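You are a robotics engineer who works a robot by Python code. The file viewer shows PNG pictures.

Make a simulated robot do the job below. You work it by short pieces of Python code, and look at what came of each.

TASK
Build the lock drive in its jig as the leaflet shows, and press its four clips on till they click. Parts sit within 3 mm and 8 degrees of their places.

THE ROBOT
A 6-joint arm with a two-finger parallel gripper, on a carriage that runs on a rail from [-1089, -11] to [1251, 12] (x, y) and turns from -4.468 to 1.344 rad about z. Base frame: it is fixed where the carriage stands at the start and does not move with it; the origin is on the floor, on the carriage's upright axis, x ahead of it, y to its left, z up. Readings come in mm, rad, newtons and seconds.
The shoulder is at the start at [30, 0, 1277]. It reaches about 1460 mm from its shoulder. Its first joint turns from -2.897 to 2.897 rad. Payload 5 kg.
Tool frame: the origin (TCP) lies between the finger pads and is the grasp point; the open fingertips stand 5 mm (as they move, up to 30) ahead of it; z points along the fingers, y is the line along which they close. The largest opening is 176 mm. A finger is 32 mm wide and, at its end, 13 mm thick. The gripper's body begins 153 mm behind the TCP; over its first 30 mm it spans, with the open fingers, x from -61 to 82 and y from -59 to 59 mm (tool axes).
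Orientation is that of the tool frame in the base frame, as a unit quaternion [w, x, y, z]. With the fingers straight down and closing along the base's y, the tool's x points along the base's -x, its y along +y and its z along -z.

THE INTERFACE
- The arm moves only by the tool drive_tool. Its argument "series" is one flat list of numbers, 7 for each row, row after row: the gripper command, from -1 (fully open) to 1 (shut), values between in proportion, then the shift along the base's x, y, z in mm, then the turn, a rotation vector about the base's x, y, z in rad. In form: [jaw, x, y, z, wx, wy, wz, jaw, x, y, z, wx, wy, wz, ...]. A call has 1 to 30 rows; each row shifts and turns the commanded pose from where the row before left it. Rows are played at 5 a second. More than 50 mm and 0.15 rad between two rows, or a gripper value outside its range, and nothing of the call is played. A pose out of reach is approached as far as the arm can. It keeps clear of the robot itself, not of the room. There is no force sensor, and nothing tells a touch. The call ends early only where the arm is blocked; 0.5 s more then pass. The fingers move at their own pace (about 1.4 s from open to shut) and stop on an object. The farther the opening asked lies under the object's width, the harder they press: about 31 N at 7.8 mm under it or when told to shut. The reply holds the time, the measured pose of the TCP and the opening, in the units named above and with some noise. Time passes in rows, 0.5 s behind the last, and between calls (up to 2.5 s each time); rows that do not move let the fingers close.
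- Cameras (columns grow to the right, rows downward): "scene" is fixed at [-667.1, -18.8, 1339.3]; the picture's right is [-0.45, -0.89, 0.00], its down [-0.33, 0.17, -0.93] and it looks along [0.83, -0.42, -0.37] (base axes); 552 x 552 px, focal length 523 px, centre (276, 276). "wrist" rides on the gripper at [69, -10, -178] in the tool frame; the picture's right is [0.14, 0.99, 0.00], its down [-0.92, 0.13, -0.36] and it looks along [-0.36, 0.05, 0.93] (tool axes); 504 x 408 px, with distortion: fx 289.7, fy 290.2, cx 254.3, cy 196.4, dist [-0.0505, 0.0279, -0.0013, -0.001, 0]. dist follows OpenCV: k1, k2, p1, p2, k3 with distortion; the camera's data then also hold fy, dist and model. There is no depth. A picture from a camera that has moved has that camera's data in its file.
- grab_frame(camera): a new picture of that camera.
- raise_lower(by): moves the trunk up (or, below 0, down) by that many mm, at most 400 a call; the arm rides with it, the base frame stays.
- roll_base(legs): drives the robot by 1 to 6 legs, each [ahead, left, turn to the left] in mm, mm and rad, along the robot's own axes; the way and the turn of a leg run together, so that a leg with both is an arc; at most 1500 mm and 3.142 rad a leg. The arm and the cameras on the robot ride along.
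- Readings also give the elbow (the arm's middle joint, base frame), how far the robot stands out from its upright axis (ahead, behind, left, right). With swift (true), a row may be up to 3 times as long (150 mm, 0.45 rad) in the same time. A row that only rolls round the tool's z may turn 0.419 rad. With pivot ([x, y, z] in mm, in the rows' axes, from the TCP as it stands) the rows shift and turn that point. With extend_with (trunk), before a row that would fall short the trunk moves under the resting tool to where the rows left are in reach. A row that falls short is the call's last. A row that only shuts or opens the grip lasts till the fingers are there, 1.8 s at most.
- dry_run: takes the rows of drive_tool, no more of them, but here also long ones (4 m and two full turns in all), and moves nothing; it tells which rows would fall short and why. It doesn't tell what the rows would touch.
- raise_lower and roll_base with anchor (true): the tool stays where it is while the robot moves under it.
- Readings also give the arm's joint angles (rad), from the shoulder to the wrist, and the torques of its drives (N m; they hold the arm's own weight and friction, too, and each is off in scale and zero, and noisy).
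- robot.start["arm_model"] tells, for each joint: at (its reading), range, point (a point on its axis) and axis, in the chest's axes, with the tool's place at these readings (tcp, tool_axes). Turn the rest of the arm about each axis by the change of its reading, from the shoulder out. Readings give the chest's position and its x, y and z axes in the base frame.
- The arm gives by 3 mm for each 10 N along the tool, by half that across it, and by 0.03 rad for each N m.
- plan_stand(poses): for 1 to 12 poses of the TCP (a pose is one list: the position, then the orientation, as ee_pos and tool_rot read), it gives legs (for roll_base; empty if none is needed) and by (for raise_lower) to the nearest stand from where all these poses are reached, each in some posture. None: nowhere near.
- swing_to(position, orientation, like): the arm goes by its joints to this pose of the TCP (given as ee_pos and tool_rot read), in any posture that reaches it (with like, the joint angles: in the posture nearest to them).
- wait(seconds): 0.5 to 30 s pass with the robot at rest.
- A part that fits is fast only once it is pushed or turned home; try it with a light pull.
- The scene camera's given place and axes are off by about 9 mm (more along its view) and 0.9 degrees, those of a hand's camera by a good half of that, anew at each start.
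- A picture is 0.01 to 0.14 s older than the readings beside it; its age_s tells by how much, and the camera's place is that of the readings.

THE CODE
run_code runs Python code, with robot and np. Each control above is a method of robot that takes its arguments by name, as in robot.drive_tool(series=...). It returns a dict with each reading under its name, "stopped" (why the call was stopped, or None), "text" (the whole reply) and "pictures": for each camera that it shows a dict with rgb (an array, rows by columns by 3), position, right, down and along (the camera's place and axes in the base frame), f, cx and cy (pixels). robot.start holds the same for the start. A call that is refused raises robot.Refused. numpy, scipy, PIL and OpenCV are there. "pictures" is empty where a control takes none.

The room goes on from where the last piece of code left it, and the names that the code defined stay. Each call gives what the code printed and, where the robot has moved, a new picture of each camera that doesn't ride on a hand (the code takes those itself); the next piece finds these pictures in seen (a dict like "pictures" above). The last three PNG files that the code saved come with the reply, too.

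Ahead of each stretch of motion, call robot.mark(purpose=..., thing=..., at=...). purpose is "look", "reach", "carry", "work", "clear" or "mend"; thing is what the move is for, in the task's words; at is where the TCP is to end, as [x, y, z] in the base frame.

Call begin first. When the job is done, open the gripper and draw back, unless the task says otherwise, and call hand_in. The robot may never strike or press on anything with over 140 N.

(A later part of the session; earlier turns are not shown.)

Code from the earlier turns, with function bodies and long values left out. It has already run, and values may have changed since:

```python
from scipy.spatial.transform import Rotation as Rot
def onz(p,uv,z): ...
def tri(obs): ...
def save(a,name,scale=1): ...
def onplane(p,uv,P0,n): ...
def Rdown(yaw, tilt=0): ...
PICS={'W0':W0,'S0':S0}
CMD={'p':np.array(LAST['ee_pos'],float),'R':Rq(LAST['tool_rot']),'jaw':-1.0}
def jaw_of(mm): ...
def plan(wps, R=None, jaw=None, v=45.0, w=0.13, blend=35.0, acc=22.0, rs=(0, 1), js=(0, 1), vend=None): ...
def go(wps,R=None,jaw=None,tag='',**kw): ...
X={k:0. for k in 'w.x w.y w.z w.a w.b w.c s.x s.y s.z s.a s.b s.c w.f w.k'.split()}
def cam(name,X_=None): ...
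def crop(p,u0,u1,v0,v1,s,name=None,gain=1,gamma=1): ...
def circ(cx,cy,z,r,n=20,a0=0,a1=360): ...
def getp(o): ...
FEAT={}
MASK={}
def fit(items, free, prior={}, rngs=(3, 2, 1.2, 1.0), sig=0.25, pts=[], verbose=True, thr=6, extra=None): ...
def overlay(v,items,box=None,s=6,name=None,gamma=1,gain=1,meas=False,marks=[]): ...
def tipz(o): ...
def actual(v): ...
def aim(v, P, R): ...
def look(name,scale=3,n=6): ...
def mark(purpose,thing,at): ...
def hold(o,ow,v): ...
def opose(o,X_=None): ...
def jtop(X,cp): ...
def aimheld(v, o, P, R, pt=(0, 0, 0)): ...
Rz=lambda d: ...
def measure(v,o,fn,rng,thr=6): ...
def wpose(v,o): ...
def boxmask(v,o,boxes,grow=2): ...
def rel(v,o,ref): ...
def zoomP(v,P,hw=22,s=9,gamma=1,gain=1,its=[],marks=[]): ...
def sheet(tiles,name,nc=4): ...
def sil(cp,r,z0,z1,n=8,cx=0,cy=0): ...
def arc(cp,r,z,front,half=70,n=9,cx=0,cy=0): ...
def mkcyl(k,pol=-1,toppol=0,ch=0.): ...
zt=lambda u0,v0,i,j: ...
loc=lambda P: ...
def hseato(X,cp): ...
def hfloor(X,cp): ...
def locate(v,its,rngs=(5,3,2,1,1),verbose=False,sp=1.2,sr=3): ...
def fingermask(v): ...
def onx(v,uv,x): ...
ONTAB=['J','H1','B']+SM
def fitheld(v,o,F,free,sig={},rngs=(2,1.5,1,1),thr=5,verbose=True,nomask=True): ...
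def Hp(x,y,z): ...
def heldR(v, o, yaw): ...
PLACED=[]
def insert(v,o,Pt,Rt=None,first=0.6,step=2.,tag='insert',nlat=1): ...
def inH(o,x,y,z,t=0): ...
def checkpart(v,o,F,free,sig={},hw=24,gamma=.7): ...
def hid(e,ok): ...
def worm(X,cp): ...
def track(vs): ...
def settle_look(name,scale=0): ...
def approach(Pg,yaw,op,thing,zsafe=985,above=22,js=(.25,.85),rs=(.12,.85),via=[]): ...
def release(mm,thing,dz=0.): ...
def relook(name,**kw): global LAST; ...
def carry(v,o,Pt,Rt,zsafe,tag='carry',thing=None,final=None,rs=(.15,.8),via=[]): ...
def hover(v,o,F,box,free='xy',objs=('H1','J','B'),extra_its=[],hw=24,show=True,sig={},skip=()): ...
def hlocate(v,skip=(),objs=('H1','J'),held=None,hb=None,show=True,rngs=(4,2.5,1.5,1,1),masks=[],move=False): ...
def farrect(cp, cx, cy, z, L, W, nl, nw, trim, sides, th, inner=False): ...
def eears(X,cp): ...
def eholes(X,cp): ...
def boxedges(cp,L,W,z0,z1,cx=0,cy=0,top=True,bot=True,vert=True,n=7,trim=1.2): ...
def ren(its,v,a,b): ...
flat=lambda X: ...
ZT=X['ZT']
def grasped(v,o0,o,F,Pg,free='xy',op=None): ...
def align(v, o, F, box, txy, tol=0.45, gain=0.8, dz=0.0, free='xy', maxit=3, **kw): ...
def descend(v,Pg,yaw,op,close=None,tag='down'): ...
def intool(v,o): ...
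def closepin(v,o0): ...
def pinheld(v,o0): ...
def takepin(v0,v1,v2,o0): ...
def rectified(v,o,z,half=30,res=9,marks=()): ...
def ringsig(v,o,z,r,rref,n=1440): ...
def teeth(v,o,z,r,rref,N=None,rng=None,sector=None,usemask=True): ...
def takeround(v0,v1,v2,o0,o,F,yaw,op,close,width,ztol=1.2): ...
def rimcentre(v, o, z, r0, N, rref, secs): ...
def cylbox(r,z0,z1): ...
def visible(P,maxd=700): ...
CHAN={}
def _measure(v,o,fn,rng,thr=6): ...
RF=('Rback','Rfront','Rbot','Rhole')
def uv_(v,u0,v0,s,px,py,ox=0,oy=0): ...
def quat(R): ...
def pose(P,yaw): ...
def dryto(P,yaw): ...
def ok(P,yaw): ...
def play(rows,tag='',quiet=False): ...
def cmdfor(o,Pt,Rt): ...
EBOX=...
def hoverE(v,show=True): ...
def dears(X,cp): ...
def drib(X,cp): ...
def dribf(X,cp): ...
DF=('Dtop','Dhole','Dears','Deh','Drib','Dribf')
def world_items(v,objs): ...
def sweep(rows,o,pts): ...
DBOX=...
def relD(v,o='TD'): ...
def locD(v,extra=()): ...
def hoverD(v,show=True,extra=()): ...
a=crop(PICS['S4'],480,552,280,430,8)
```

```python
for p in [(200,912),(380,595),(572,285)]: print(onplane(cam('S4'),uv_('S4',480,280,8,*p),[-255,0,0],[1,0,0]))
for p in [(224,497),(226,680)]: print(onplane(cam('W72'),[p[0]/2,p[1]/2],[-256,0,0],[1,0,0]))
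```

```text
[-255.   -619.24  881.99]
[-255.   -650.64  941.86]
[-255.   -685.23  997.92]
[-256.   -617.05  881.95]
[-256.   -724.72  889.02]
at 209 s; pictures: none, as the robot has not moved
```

```python
release(25,'cover')
look('W106',0)
inH('D1',.3,.3,4.,179.9)
it2=hlocate('W106',objs=('J','B','L1'),masks=[('D1',DBOX),('E1',EBOX)],show=False);it2+=[('W106','GB1','Uhole')];locate('W106',it2,(1,1))
it=[('W106','D1',f) for f in DF[:4]];pr={'D1.'+k:(X['D1.'+k],s) for k,s in zip('xyzabt',(2,2,3,2,2,1))}
fit(it,list(pr),pr,rngs=(1.5,1,1));print('cover in housing',*relD('W106','D1'))
PLACED[:]=[('D1',DBOX),('E1',EBOX)]
RG=Rot.from_euler('y',-3.5,degrees=True)*Rdown(360.5)
tipP=opose('RR')[0]+[-4,0,2.6];Pg=tipP-RG.apply([0,0,tipz(26.5)]);print(Pg)
BIAS=np.array([-.5,1.,1.]);RBIAS=np.array([8.,2,-3])
Pp=Pg+[0,0,22]-BIAS;p0=CMD['p'].copy()
rows=plan([[p0[0],p0[1],1003],[-150,-565,995],[Pp[0],Pp[1],975],Pp],Rot.from_rotvec(RBIAS/1000).inv()*RG,jaw_of(42),blend=30,js=(.25,.85),acc=15)
print((np.cumsum(rows[:,1:4],0)+CMD['p']).round())
mark('reach','red ring',Pg);play(rows,'above ring');robot.wait(seconds=.5)
look('W107',2);it=hlocate('W107',objs=('RR','L2','L3','L4'),show=True);print(actual('W107')[0]-Pg);track(['W107'])
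```

```text
release t 209.4 pos [217.9, -376.7, 965.9] err [-0.68  1.    0.18] rerr(mrad) [ 6.78  0.62 -2.46] open 25.3 tq [-0.41, -39.16, 1.97, -15.0, 0.5, 0.08, 0.25] 
n 112 mad px 0.161 W106.x=0.55(0.12) W106.y=-0.54(0.13) W106.z=0.08(0.15) W106.a=1.74(1.17) W106.b=-0.06(1.29) W106.c=1.67(0.34)
n 146 mad px 0.219 D1.x=214.89(0.03) D1.y=-376.30(0.03) D1.z=914.79(0.07) D1.a=0.27(0.15) D1.b=-0.02(0.05) D1.t=180.55(0.02)
cover in housing [-0.29  0.3   3.67] [ 0.27 -0.02 -0.12]
[-169.06 -646.36  911.86]
[[ 219. -378.  974.]
 [ 215. -380.  996.]
 [ 184. -395. 1002.]
 [ 146. -415. 1001.]
 [ 108. -434. 1001.]
 [  70. -453. 1000.]
 [  32. -472.  999.]
 [  -5. -492.  998.]
 [ -43. -511.  997.]
 [ -81. -530.  996.]
 [-119. -549.  996.]
 [-150. -577.  992.]
 [-162. -616.  983.]
 [-168. -645.  964.]
 [-169. -647.  941.]
 [-169. -647.  933.]]
above ring t 213.3 pos [-170.3, -645.3, 933.3] err [-1.74  2.06  0.44] rerr(mrad) [ 8.2  -4.94  0.32] open 42.0 tq [-0.59, -79.66, 1.95, -23.38, 0.54, 0.12, 0.26] 
n 65 mad px 0.105 W107.x=1.21(0.21) W107.y=0.61(0.12) W107.z=-1.79(0.46) W107.a=-0.84(2.22) W107.b=-0.03(2.88) W107.c=0.66(0.92)
[ 0.01  2.43 21.66]
W107 [-169. -647.  933.] vision [-0.49  3.43  0.66] [ 8.64 -5.22 -0.12] | ee [-1.74  2.06  0.44] cam [-1.7   2.81  2.45] tq [-0.59, -79.66, 1.95, -23.38]
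at 214 s; pictures: scene, W107.png, o1.png
```

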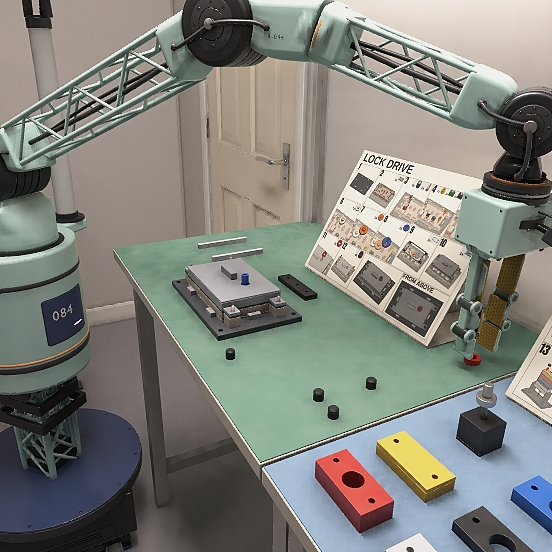

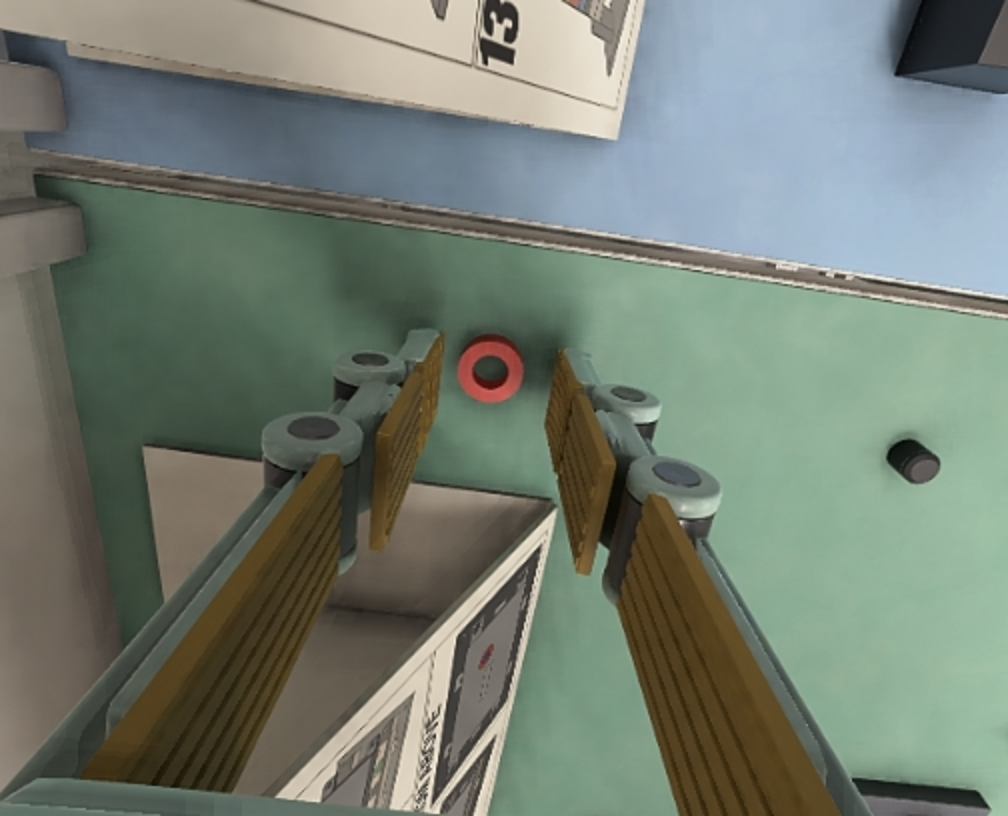

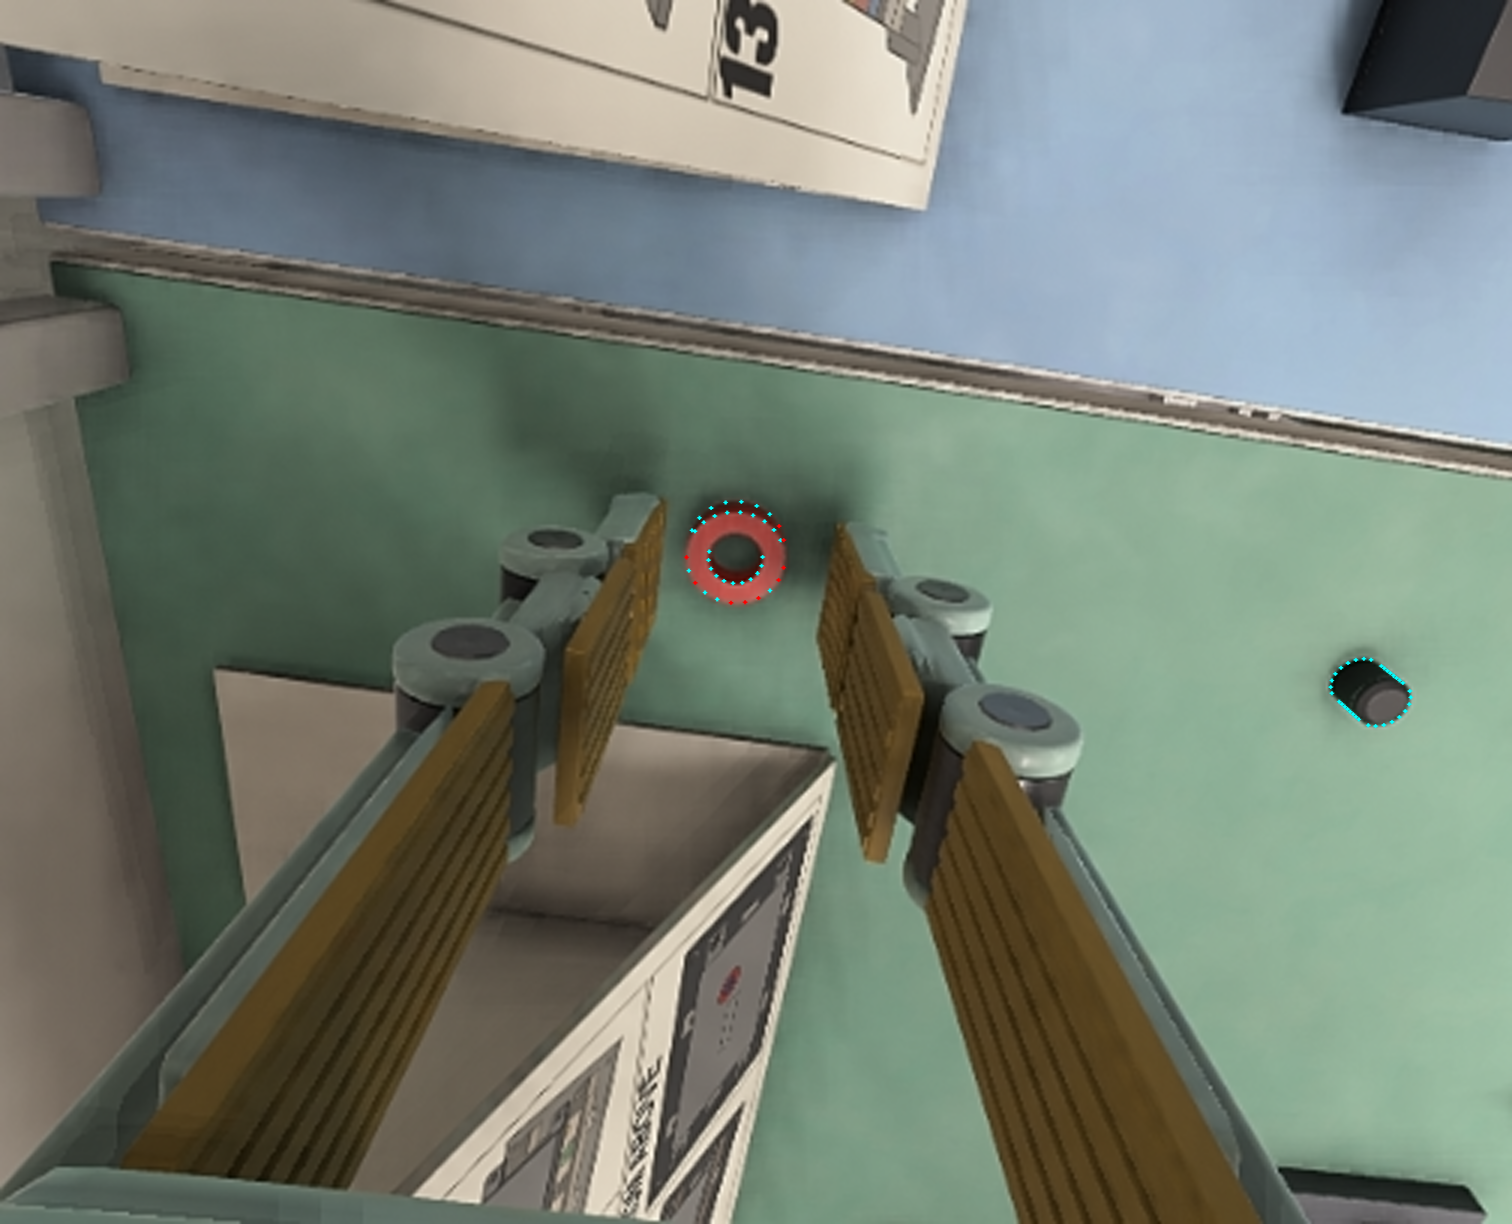

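```python
P,R=aim('W107',Pg,RG);R=Rot.from_rotvec(.5*(R*CMD['R'].inv()).as_rotvec())*CMD['R'];print(P-CMD['p'])
mark('reach','red ring',Pg)
go([P+[0,0,9],P+[0,0,.4]],R,jaw_of(36),'down',v=12,acc=6,rs=(0,.6),js=(0,.7),blend=6)
look('W108',0);it=hlocate('W108',objs=('RR','L2','L3','L4'),show=False);e=actual('W108')[0]-Pg;print(e,(actual('W108')[1]*RG.inv()).as_rotvec()*1000);track(['W108'])
p=intool('W108','RR');print(p)
d=cam('W108')['Rt']@np.array([0,(p[1]+.12)*.9,0]);dz=-e[2]*.8 if abs(e[2])>1.2 else 0
play([[jaw_of(30.5),d[0],d[1],dz,0,0,0],[jaw_of(30.5),0,0,0,0,0,0],[jaw_of(18),0,0,0,0,0,0]],'grip')
look('W109',2);it=hlocate('W109',objs=('RR','L2','L3','L4'),show=False);print(actual('W109')[0]-Pg)
hold('TR','RR','W109');print(getp('TR'));ONTAB.remove('RR')
a=fitheld('W109','TR',RF,'xy');save(a,'c2.png')
```

```text
[ -0.01  -2.43 -21.66]
down t 215.0 pos [-171.2, -648.7, 912.1] err [-2.62  1.09  0.5 ] rerr(mrad) [ 4.52  3.46 -0.45] open 35.9 tq [-0.46, -79.08, 1.8, -23.11, 0.52, 0.12, 0.28] 
n 60 mad px 0.094 W108.x=1.27(0.20) W108.y=-0.79(0.08) W108.z=-0.29(0.46) W108.a=0.27(2.14) W108.b=-0.20(2.90) W108.c=0.17(0.98)
[-0.02 -1.32  0.41] [-2.15  4.12  2.75]
W108 [-169. -650.  912.] vision [-0.51  2.1   0.67] [6.16 2.5  1.15] | ee [-2.62  1.09  0.5 ] cam [-1.78  2.89  0.96] tq [-0.46, -79.08, 1.8, -23.11]
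[-3.98  1.34 32.87]
grip t 215.9 pos [-169.8, -648.0, 911.9] err [-1.21  0.47  0.3 ] rerr(mrad) [ 4.52  3.46 -0.45] open 26.8 tq [-0.98, -78.62, 1.98, -23.41, 0.39, 0.21, 0.32] 
n 55 mad px 0.073 W109.x=1.33(0.21) W109.y=2.45(0.09) W109.z=-0.69(0.46) W109.a=0.38(2.18) W109.b=0.09(2.90) W109.c=-2.86(1.01)
[ 0.08  0.11 -0.01]
{'x': np.float64(-3.98), 'y': np.float64(-0.04), 'z': np.float64(32.44), 'a': np.float64(-0.21), 'b': np.float64(-3.1), 't': np.float64(179.51)}
n 27 mad px 0.163 TR.x=-3.97(0.06) TR.y=-0.07(0.07)
at 216 s; pictures: scene, W109.png, c2.png
```

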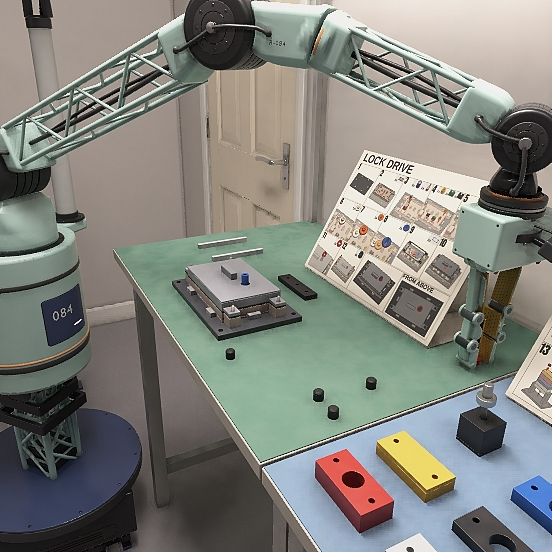

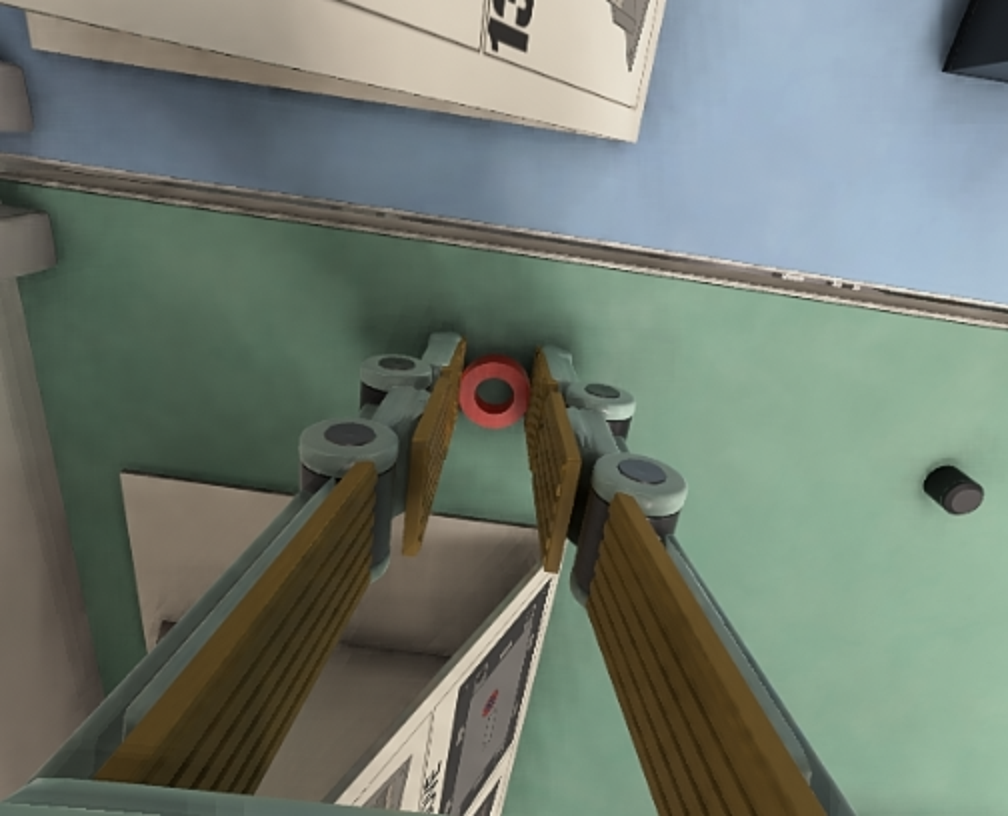

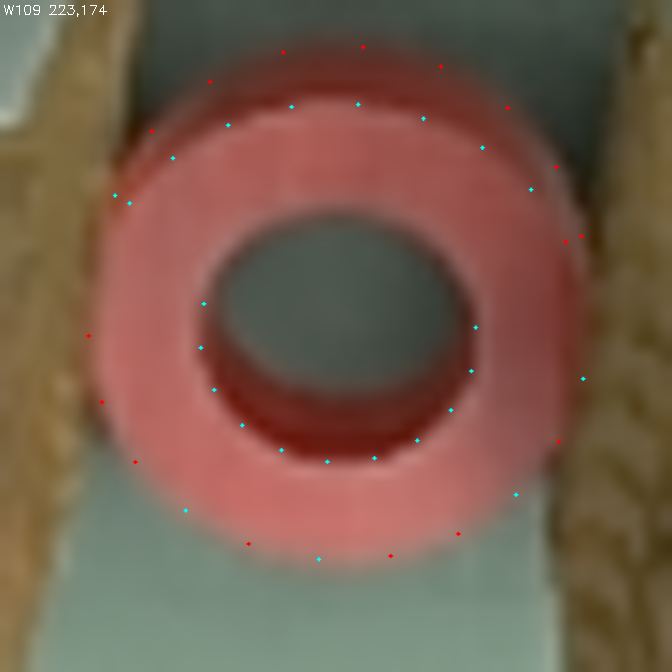

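```python
BIAS=np.array([-.8,1.2,.9]);RBIAS=np.array([8.,1.5,-2])
X['TR.a']=-.1
P,R=cmdfor('TR',Hp(-38.9,-11.6,47),Rz(0.));p0=CMD['p'].copy();print((R*CMD['R'].inv()).as_rotvec()*1000)
rows=plan([p0+[0,0,50],[-150,-565,1005],[P[0],P[1],1008],P],R,None,blend=24,v=42,acc=13,rs=(.2,.8))
print((np.cumsum(rows[:,1:4],0)+CMD['p']).round())
mark('carry','red ring',P-[0,0,24]);play(rows,'carry');robot.wait(seconds=.5)
RBOX=cylbox(14,0,9)
FEAT['Rhole2']=(lambda X,cp:arc(cp,X['R.ri'],X['R.h'],True,60,9),0);CHAN['Rhole2']=(1,-.5,-.5)
FEAT['Rhole3']=(lambda X,cp:arc(cp,X['R.ri'],0,False,50,9),0);CHAN['Rhole3']=(.5,-.25,-.25)
def hoverR(v,show=True):
    look(v,0)
    a=fitheld(v,'TR',('Rfront','Rhole'),'xy',dict(x=.2,y=.3))
    m=boxmask(v,'TR',RBOX,1);MASK[(v,'D1')]=m
    it=hlocate(v,held='TR',hb=RBOX,objs=('J','B','L1'),show=False)
    it+=[(v,'D1',f) for f in('Dtop','Dears','Deh')][:2]+[(v,'H1','Hptop')];MASK[(v,'H1')]=m
    locate(v,it,(1.5,1,1),verbose=True);print('in housing',*rel(v,'TR','H1'));track([v])
    if show: overlay(v,it,box=(0,504,0,408),s=3,name='o1.png')
    P=wpose(v,'TR')[0]+[0,0,4]
    sheet([zoomP(v,P,28,12,gamma=.7,its=[(v,'TR',f) for f in RF+('Rhole2','Rhole3')]+[(v,'GB1','Uhole'),(v,'GB1','Uedge')]),zoomP(v,P,28,12,gamma=.7)],'c1.png',2)
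FEAT['Uedge']=(lambda X,cp:circ(0,0,X['U.h'],7.,24),1)
hoverR('W110')
```

```text
[-0.97  3.89  0.13]
[[-169. -648.  919.]
 [-169. -648.  939.]
 [-166. -636.  967.]
 [-158. -601.  986.]
 [-146. -568. 1002.]
 [-114. -545. 1005.]
 [ -79. -526. 1006.]
 [ -43. -507. 1006.]
 [  -8. -488. 1006.]
 [  27. -469. 1007.]
 [  62. -450. 1007.]
 [  97. -430. 1007.]
 [ 132. -411. 1008.]
 [ 160. -396. 1008.]
 [ 172. -390.  997.]
 [ 172. -390.  989.]]
carry t 219.6 pos [172.2, -390.3, 991.8] err [ 0.69 -0.52  2.4 ] rerr(mrad) [ 7.48 -0.42 -0.54] open 26.8 tq [-1.03, -42.67, 2.05, -16.27, 0.48, 0.13, 0.24] 
n 20 mad px 0.118 TR.x=-3.97(0.06) TR.y=-0.07(0.07)
n 133 mad px 0.139 W110.x=0.57(0.14) W110.y=-1.17(0.16) W110.z=-0.12(0.11) W110.a=0.79(1.31) W110.b=-1.90(1.29) W110.c=-0.72(0.25)
n 266 mad px 0.156 W110.x=0.72(0.05) W110.y=-1.06(0.06) W110.z=-0.29(0.06) W110.a=-0.47(0.54) W110.b=-0.34(0.51) W110.c=-0.60(0.21)
in housing [-37.28 -12.77  49.37] [ 0.1  -0.14 -0.56]
W110 [ 172. -390.  989.] vision [ 0.75 -0.02  3.26] [ 9.79 -0.93 -0.13] | ee [ 0.69 -0.52  2.4 ] cam [0.03 1.04 3.54] tq [-1.03, -42.67, 2.05, -16.27]
at 220 s; pictures: scene, o1.png, c1.png
```

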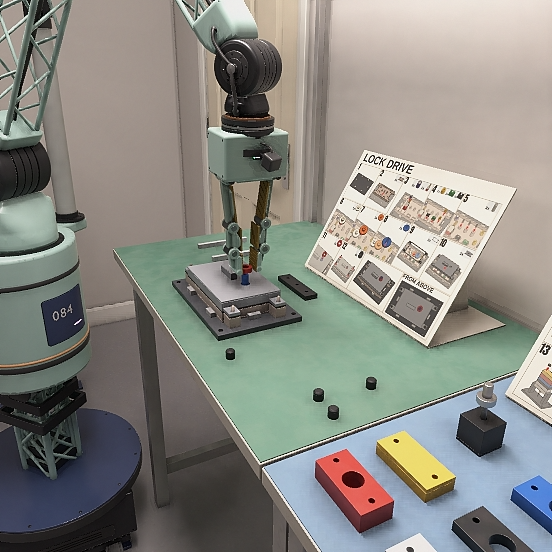

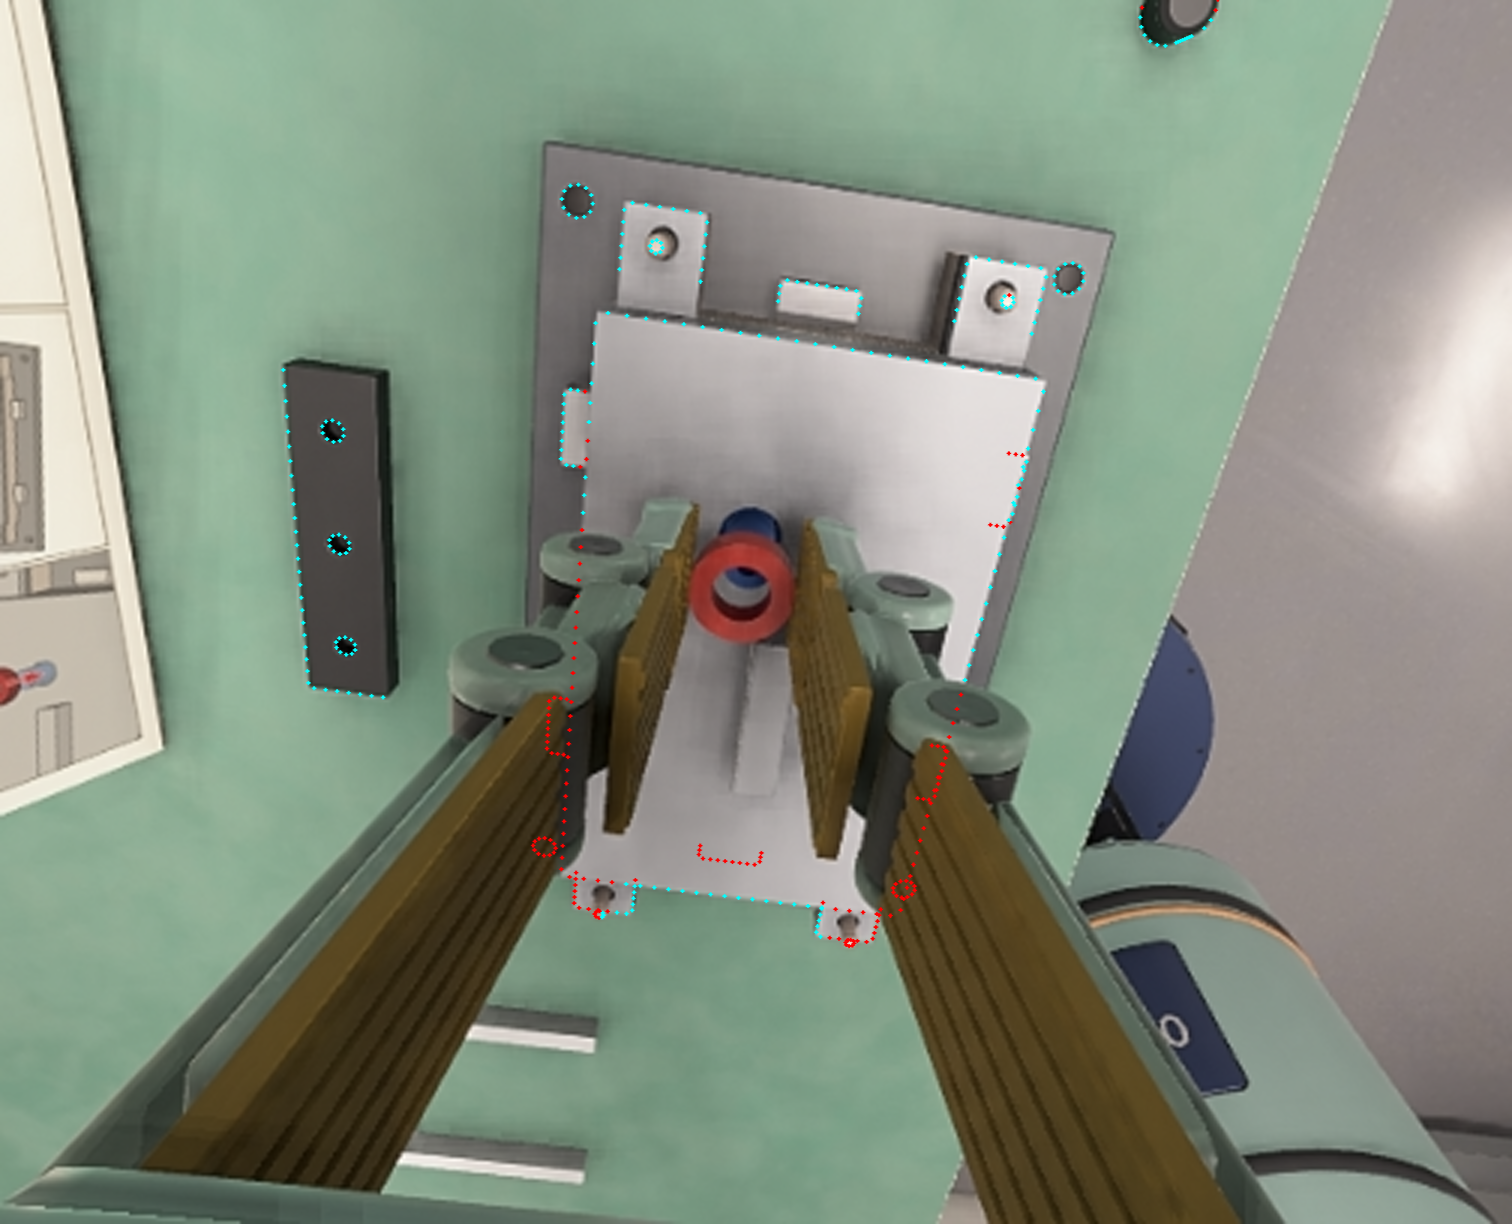

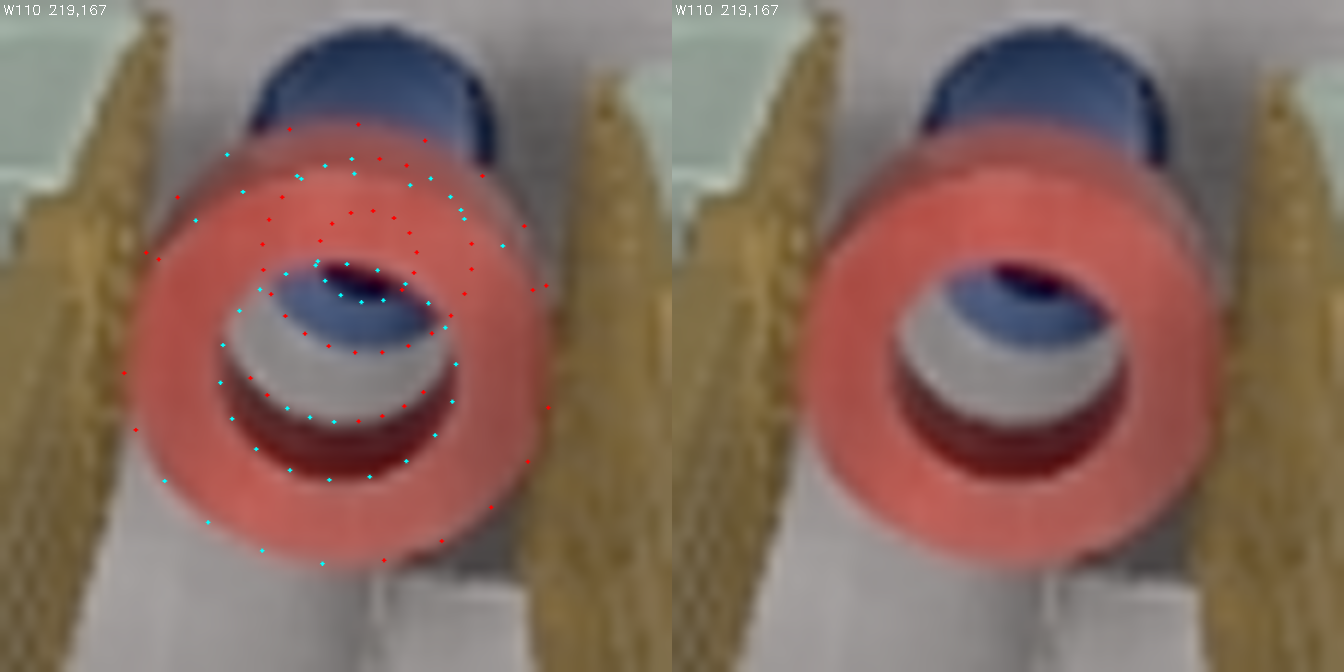

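```python
X['U.rs']=7.
FEAT['Uedge']=(lambda X,cp:circ(0,0,X['U.h'],X['U.rs'],24),1);CHAN['Uedge']=(-.7,-.1,.9)
X['R.rb']=7.4
for v in ['W103','W104','W106']:
    fit([(v,'GB1','Uedge')],['U.rs'],{},rngs=(1.5,1))
fit([(v,'GB1','Uedge') for v in ['W80']][:0]+[('W80','GB','Uedge')],['U.rs'],{},rngs=(1.5,1))
it=hlocate('W106',objs=('J','B','L1'),show=False)+[('W106','D1',f) for f in('Dtop','Dears')]+[('W106','H1','Hptop')];locate('W106',it,(1,1),verbose=True)
fit([('W106','GB1','Uhole')],['GB1.x','GB1.y'],{},rngs=(1,1));print(rel('W106','GB1','H1'))
sheet([zoomP(v,Hp(-39,-12,42),16,16,gamma=.7,its=[(v,'GB1','Uedge'),(v,'GB1','Uhole')]) for v in ['W103','W104','W106']],'a.png',3)
```

```text
n 24 mad px 0.169 U.rs=7.03(0.04)
n 24 mad px 0.203 U.rs=7.02(0.04)
n 24 mad px 0.274 U.rs=6.96(0.04)
n 11 mad px 0.054 U.rs=6.88(0.18)
n 110 mad px 0.164 W106.x=0.52(0.12) W106.y=-0.53(0.13) W106.z=0.08(0.15) W106.a=1.68(1.19) W106.b=-0.24(1.28) W106.c=1.71(0.34)
n 221 mad px 0.174 W106.x=0.59(0.05) W106.y=-0.38(0.04) W106.z=-0.08(0.06) W106.a=0.23(0.46) W106.b=0.68(0.65) W106.c=1.58(0.23)
n 12 mad px 0.119 GB1.x=176.32(0.08) GB1.y=-388.64(0.07)
(array([-39.  , -11.59,   9.4 ]), array([0.  , 0.  , 1.03]))
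at 220 s; pictures: a.png
```

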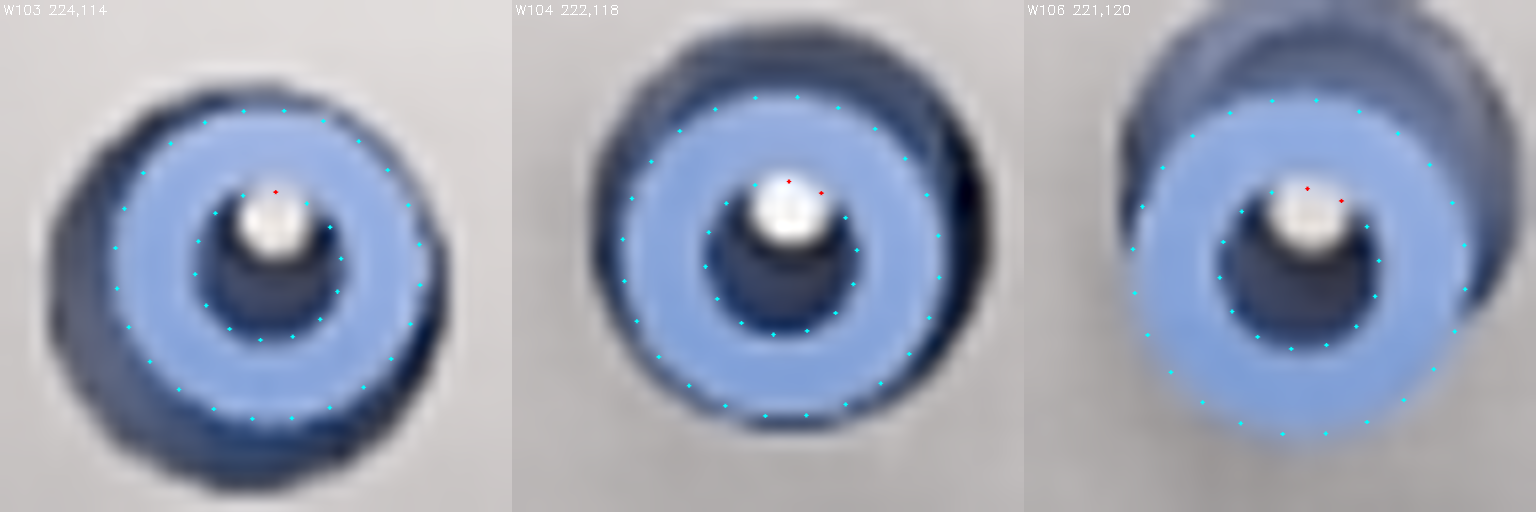

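```python
def shift(d,tag='align',n=2):
    j=CMD['jaw'];d=np.array(d,float);return play([[j,*(d/n),0,0,0]]*n+[[j,0,0,0,0,0,0]],tag)
def toH(v,o,txyz,gain=1.):
    p=rel(v,o,'H1')[0];e=np.array(txyz,float)-p;e[:2]*=gain;return opose('H1')[1]@e
shift(toH('W110','TR',[-39,-11.6,45.2],.85),n=3)
hoverR('W111',False)
```

```text
align t 221.1 pos [168.2, -388.9, 985.8] err [-1.83 -0.1   0.57] rerr(mrad) [ 7.43 -0.41  1.46] open 26.8 tq [-0.6, -43.16, 1.68, -16.78, 0.53, 0.21, 0.3] 
n 20 mad px 0.133 TR.x=-3.96(0.06) TR.y=-0.08(0.06)
n 130 mad px 0.122 W111.x=1.59(0.13) W111.y=-0.31(0.15) W111.z=0.46(0.12) W111.a=1.41(1.32) W111.b=-0.65(1.28) W111.c=0.66(0.25)
n 256 mad px 0.149 W111.x=1.80(0.04) W111.y=-0.16(0.06) W111.z=0.23(0.06) W111.a=-0.35(0.52) W111.b=1.50(0.48) W111.c=0.92(0.21)
in housing [-40.72 -10.92  43.73] [ 0.03 -0.15 -0.56]
W111 [ 170. -389.  985.] vision [-1.23  0.86  1.79] [ 8.59 -1.07 -0.06] | ee [-1.83 -0.1   0.57] cam [-3.03  1.02  1.56] tq [-0.6, -43.16, 1.68, -16.78]
at 221 s; pictures: scene, c1.png
```

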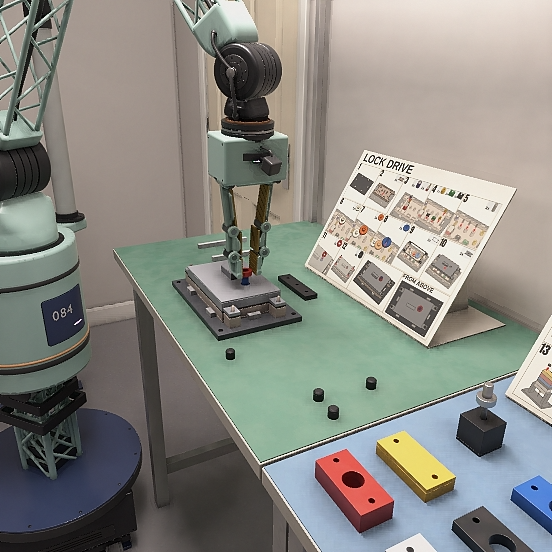

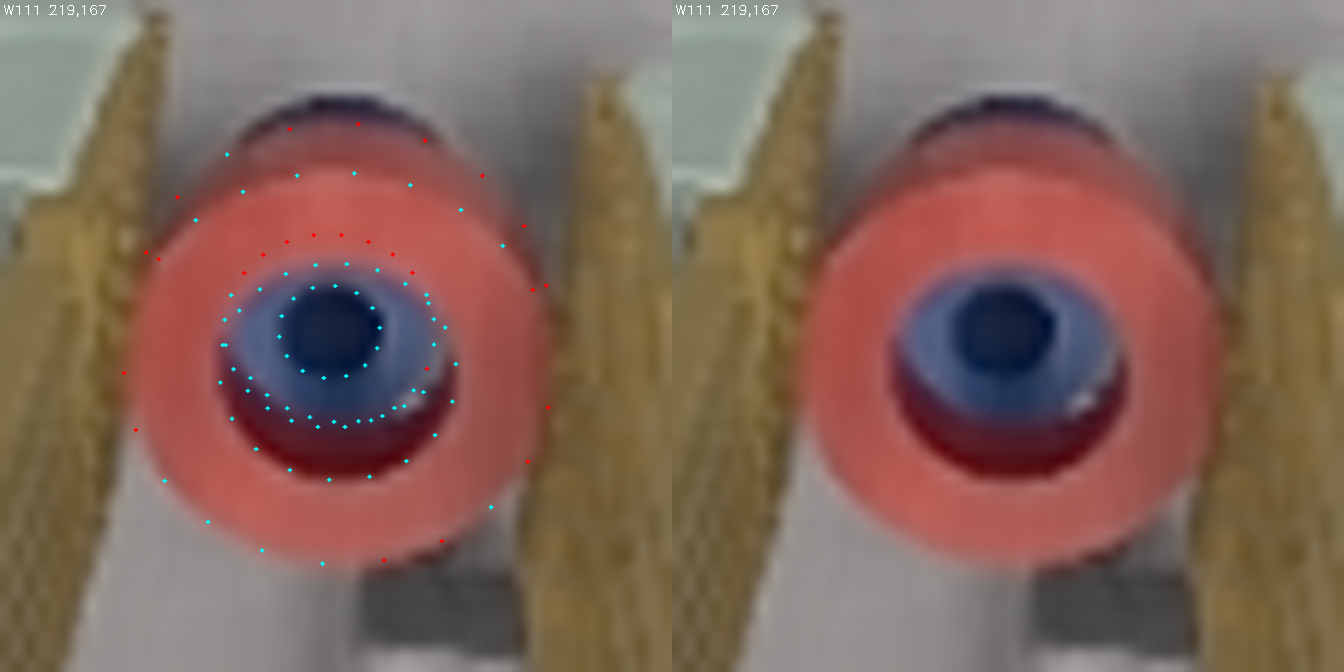

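```python
def ringoff(v):
    keep=MASK[v];MASK[v]=keep&False;kp=getp('GB1')
    fit([(v,'GB1','Uhole')],['GB1.x','GB1.y'],{},rngs=(1.5,1),verbose=False);MASK[v]=keep
    d=opose('GB1')[0]-wpose(v,'TR')[0];print('shaft',rel(v,'GB1','H1')[0],'shaft-ring',d[:2]);return d
d=ringoff('W111')
shift([d[0]*.8,d[1]*.8,0.2])
hoverR('W112',False);d=ringoff('W112')
```

```text
shaft [-39.02 -11.49   9.4 ] shaft-ring [ 1.71 -0.55]
align t 221.8 pos [168.8, -388.3, 985.1] err [-2.6   0.94 -0.33] rerr(mrad) [ 7.43 -0.41  1.46] open 26.8 tq [-0.6, -42.73, 1.98, -16.29, 0.55, 0.12, 0.26] 
n 20 mad px 0.111 TR.x=-3.96(0.06) TR.y=-0.07(0.06)
n 129 mad px 0.128 W112.x=1.11(0.13) W112.y=0.36(0.15) W112.z=0.70(0.12) W112.a=2.00(1.33) W112.b=-2.25(1.28) W112.c=-1.31(0.25)
n 258 mad px 0.152 W112.x=1.35(0.04) W112.y=0.51(0.06) W112.z=0.49(0.06) W112.a=0.26(0.51) W112.b=0.06(0.49) W112.c=-1.12(0.21)
in housing [-39.19 -10.57  43.46] [ 0.02 -0.07 -0.57]
W112 [ 171. -389.  985.] vision [-1.04  1.67  1.33] [ 8.33  0.21 -0.25] | ee [-2.6   0.94 -0.33] cam [-2.39  1.16  0.83] tq [-0.6, -42.73, 1.98, -16.29]
shaft [-39.02 -11.51   9.4 ] shaft-ring [ 0.19 -0.94]
at 222 s; pictures: scene, c1.png
```

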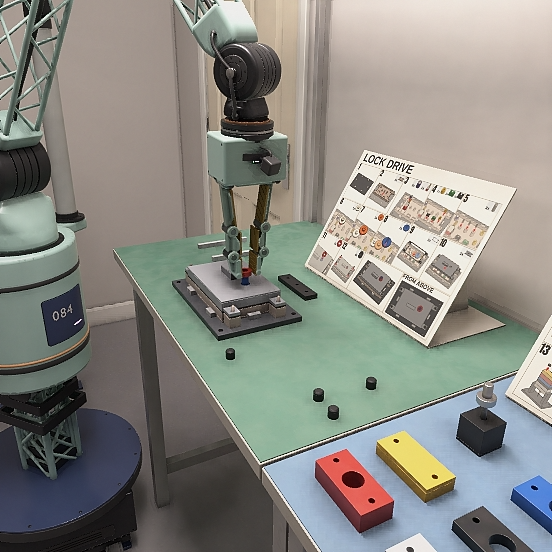

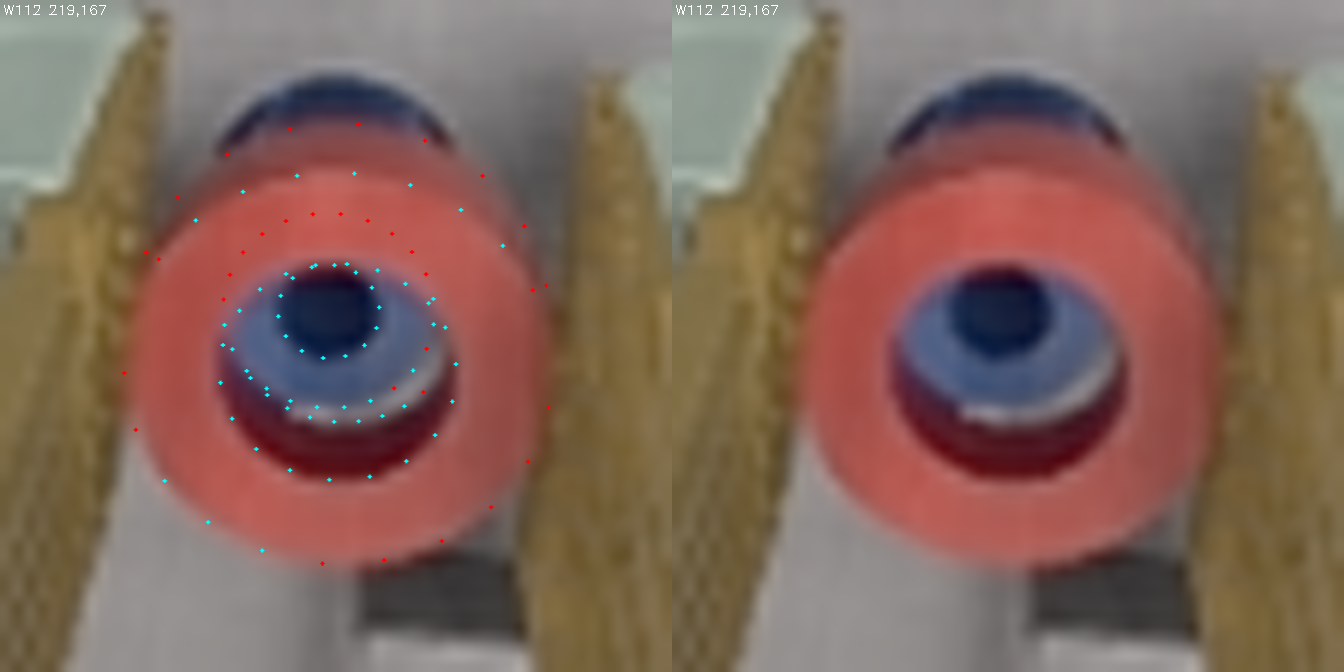

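```python
shift([d[0]*.5,d[1]*.75,0.])
hoverR('W113',False);d=ringoff('W113')
```

```text
align t 222.5 pos [169.2, -390.5, 987.3] err [-2.3  -0.56  1.87] rerr(mrad) [ 7.43 -0.41  1.46] open 26.8 tq [-0.54, -43.07, 1.82, -16.17, 0.62, 0.12, 0.23] 
n 20 mad px 0.107 TR.x=-3.96(0.06) TR.y=-0.09(0.07)
n 129 mad px 0.149 W113.x=0.48(0.13) W113.y=-0.06(0.16) W113.z=0.02(0.12) W113.a=1.43(1.34) W113.b=1.31(1.30) W113.c=0.04(0.24)
n 259 mad px 0.150 W113.x=0.55(0.05) W113.y=-0.05(0.06) W113.z=-0.00(0.06) W113.a=1.29(0.52) W113.b=1.91(0.49) W113.c=0.18(0.20)
in housing [-38.62 -12.11  44.53] [ 0.06 -0.09 -0.57]
W113 [ 171. -390.  985.] vision [-0.55  0.85  2.4 ] [ 9.02 -0.08 -0.25] | ee [-2.3  -0.56  1.87] cam [-1.1  0.9  2.4] tq [-0.54, -43.07, 1.82, -16.17]
shaft [-38.83 -11.5    9.4 ] shaft-ring [-0.22  0.61]
at 222 s; pictures: scene, c1.png
```

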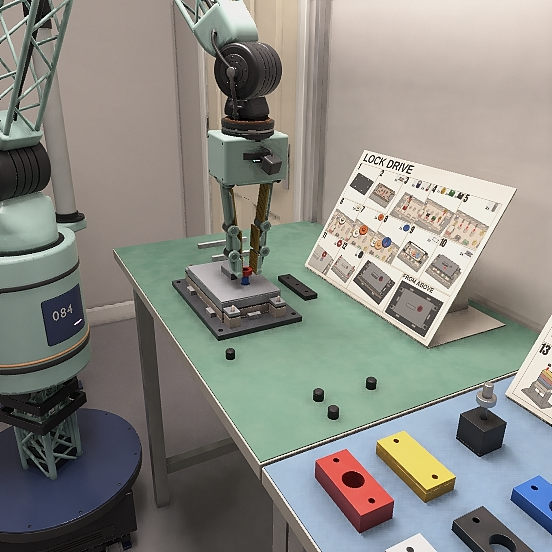

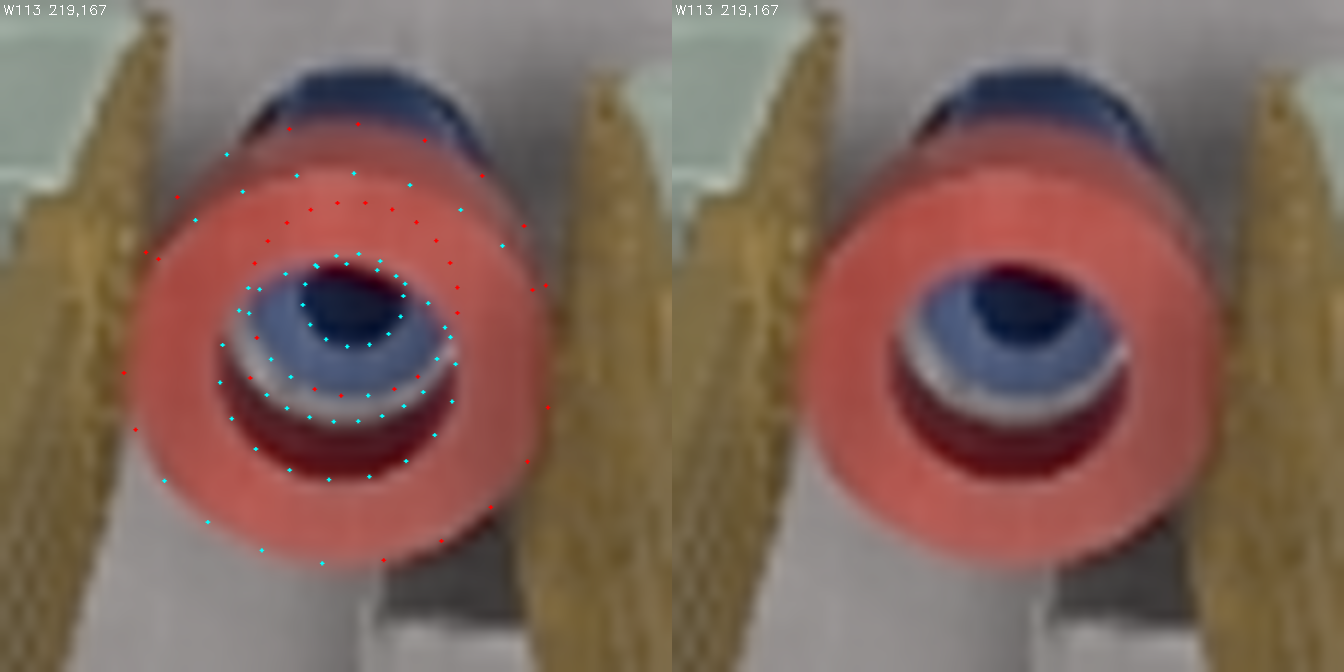

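```python
shift([d[0]*.5,d[1]*.6,-3.5],'start',n=3)
hoverR('W114',False);d=ringoff('W114')
```

```text
start t 223.3 pos [170.0, -389.1, 985.6] err [-1.39  0.48  3.67] rerr(mrad) [11.48 -0.4  -0.43] open 26.8 tq [-0.04, -38.25, 1.81, -13.54, 0.39, -0.17, 0.24] 
n 20 mad px 0.075 TR.x=-3.99(0.06) TR.y=-0.08(0.06)
n 129 mad px 0.132 W114.x=0.19(0.13) W114.y=-0.59(0.15) W114.z=-0.34(0.12) W114.a=1.08(1.32) W114.b=-0.01(1.27) W114.c=1.41(0.24)
n 257 mad px 0.143 W114.x=0.39(0.04) W114.y=-0.53(0.06) W114.z=-0.41(0.06) W114.a=0.39(0.52) W114.b=1.60(0.49) W114.c=1.63(0.20)
in housing [-38.96 -11.68  43.08] [ 0.16 -0.13 -0.58]
W114 [ 171. -390.  982.] vision [-0.82  0.83  4.44] [10.77 -0.75 -0.48] | ee [-1.39  0.48  3.67] cam [-1.21  1.36  4.85] tq [-0.04, -38.25, 1.81, -13.54]
shaft [-39.23 -10.97   9.4 ] shaft-ring [-0.29  0.71]
at 223 s; pictures: scene, c1.png
```

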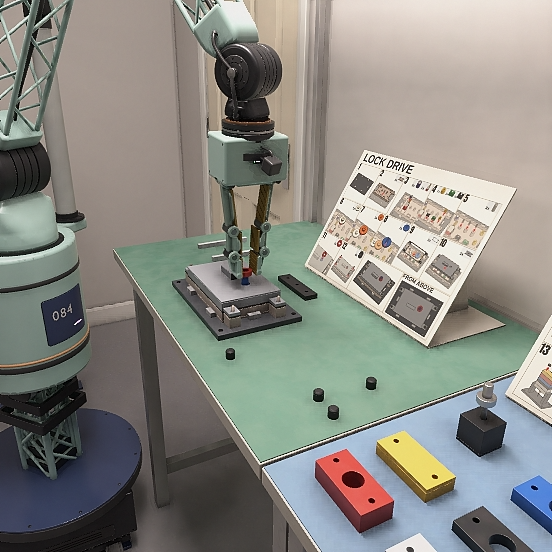

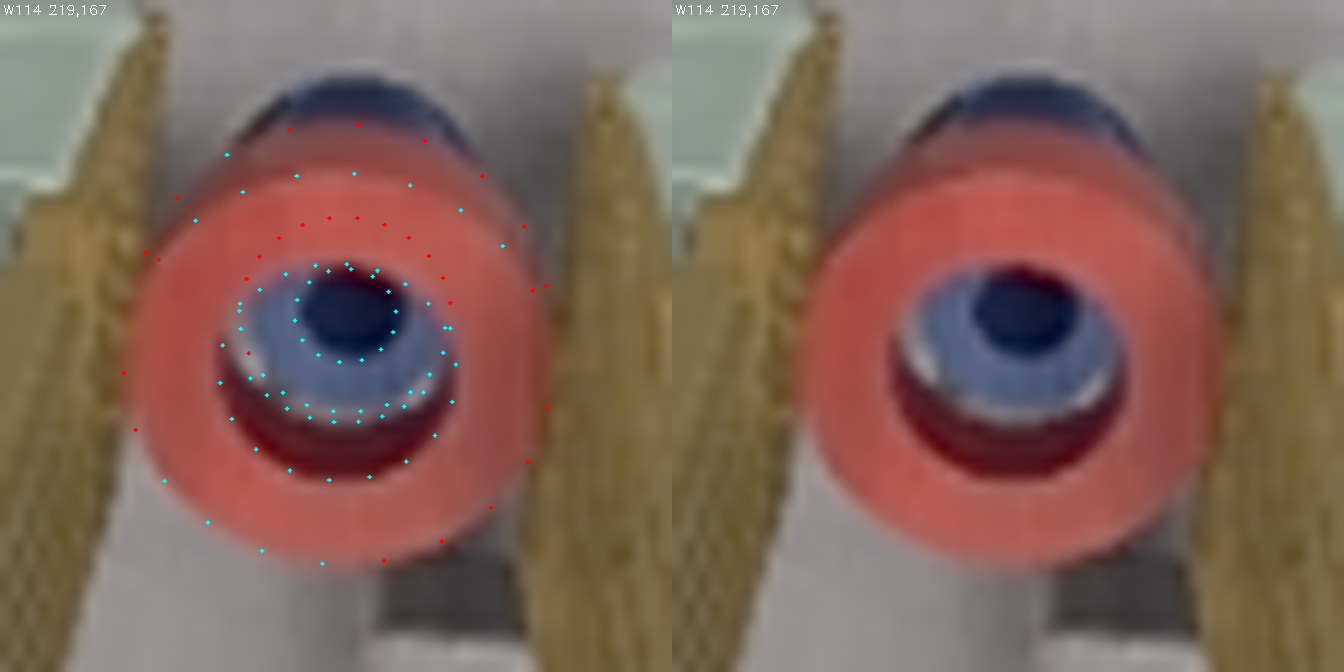

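```python
mark('mend','red ring',CMD['p']+[0,0,3])
shift([-.1,.25,2.8],'ease',n=2)
hoverR('W115',False);d=ringoff('W115')
```

```text
ease t 224.2 pos [170.2, -388.0, 985.4] err [-1.09  1.33  0.67] rerr(mrad) [9.42 1.6  1.51] open 26.8 tq [-0.7, -41.44, 1.67, -15.05, 0.59, 0.12, 0.25] 
n 20 mad px 0.111 TR.x=-3.98(0.06) TR.y=-0.07(0.06)
n 128 mad px 0.135 W115.x=0.30(0.13) W115.y=0.24(0.15) W115.z=1.03(0.12) W115.a=0.95(1.32) W115.b=-1.22(1.28) W115.c=-0.18(0.24)
n 255 mad px 0.145 W115.x=0.43(0.05) W115.y=0.27(0.06) W115.z=0.94(0.06) W115.a=0.43(0.52) W115.b=-0.06(0.49) W115.c=-0.06(0.21)
in housing [-38.8  -10.89  43.16] [ 0.06 -0.11 -0.58]
W115 [ 171. -389.  985.] vision [-0.55  1.42  1.72] [ 9.1  -0.37 -0.43] | ee [-1.09  1.33  0.67] cam [-0.98  1.15  0.78] tq [-0.7, -41.44, 1.67, -15.05]
shaft [-39.   -10.18   9.4 ] shaft-ring [-0.21  0.71]
at 224 s; pictures: scene, c1.png
```

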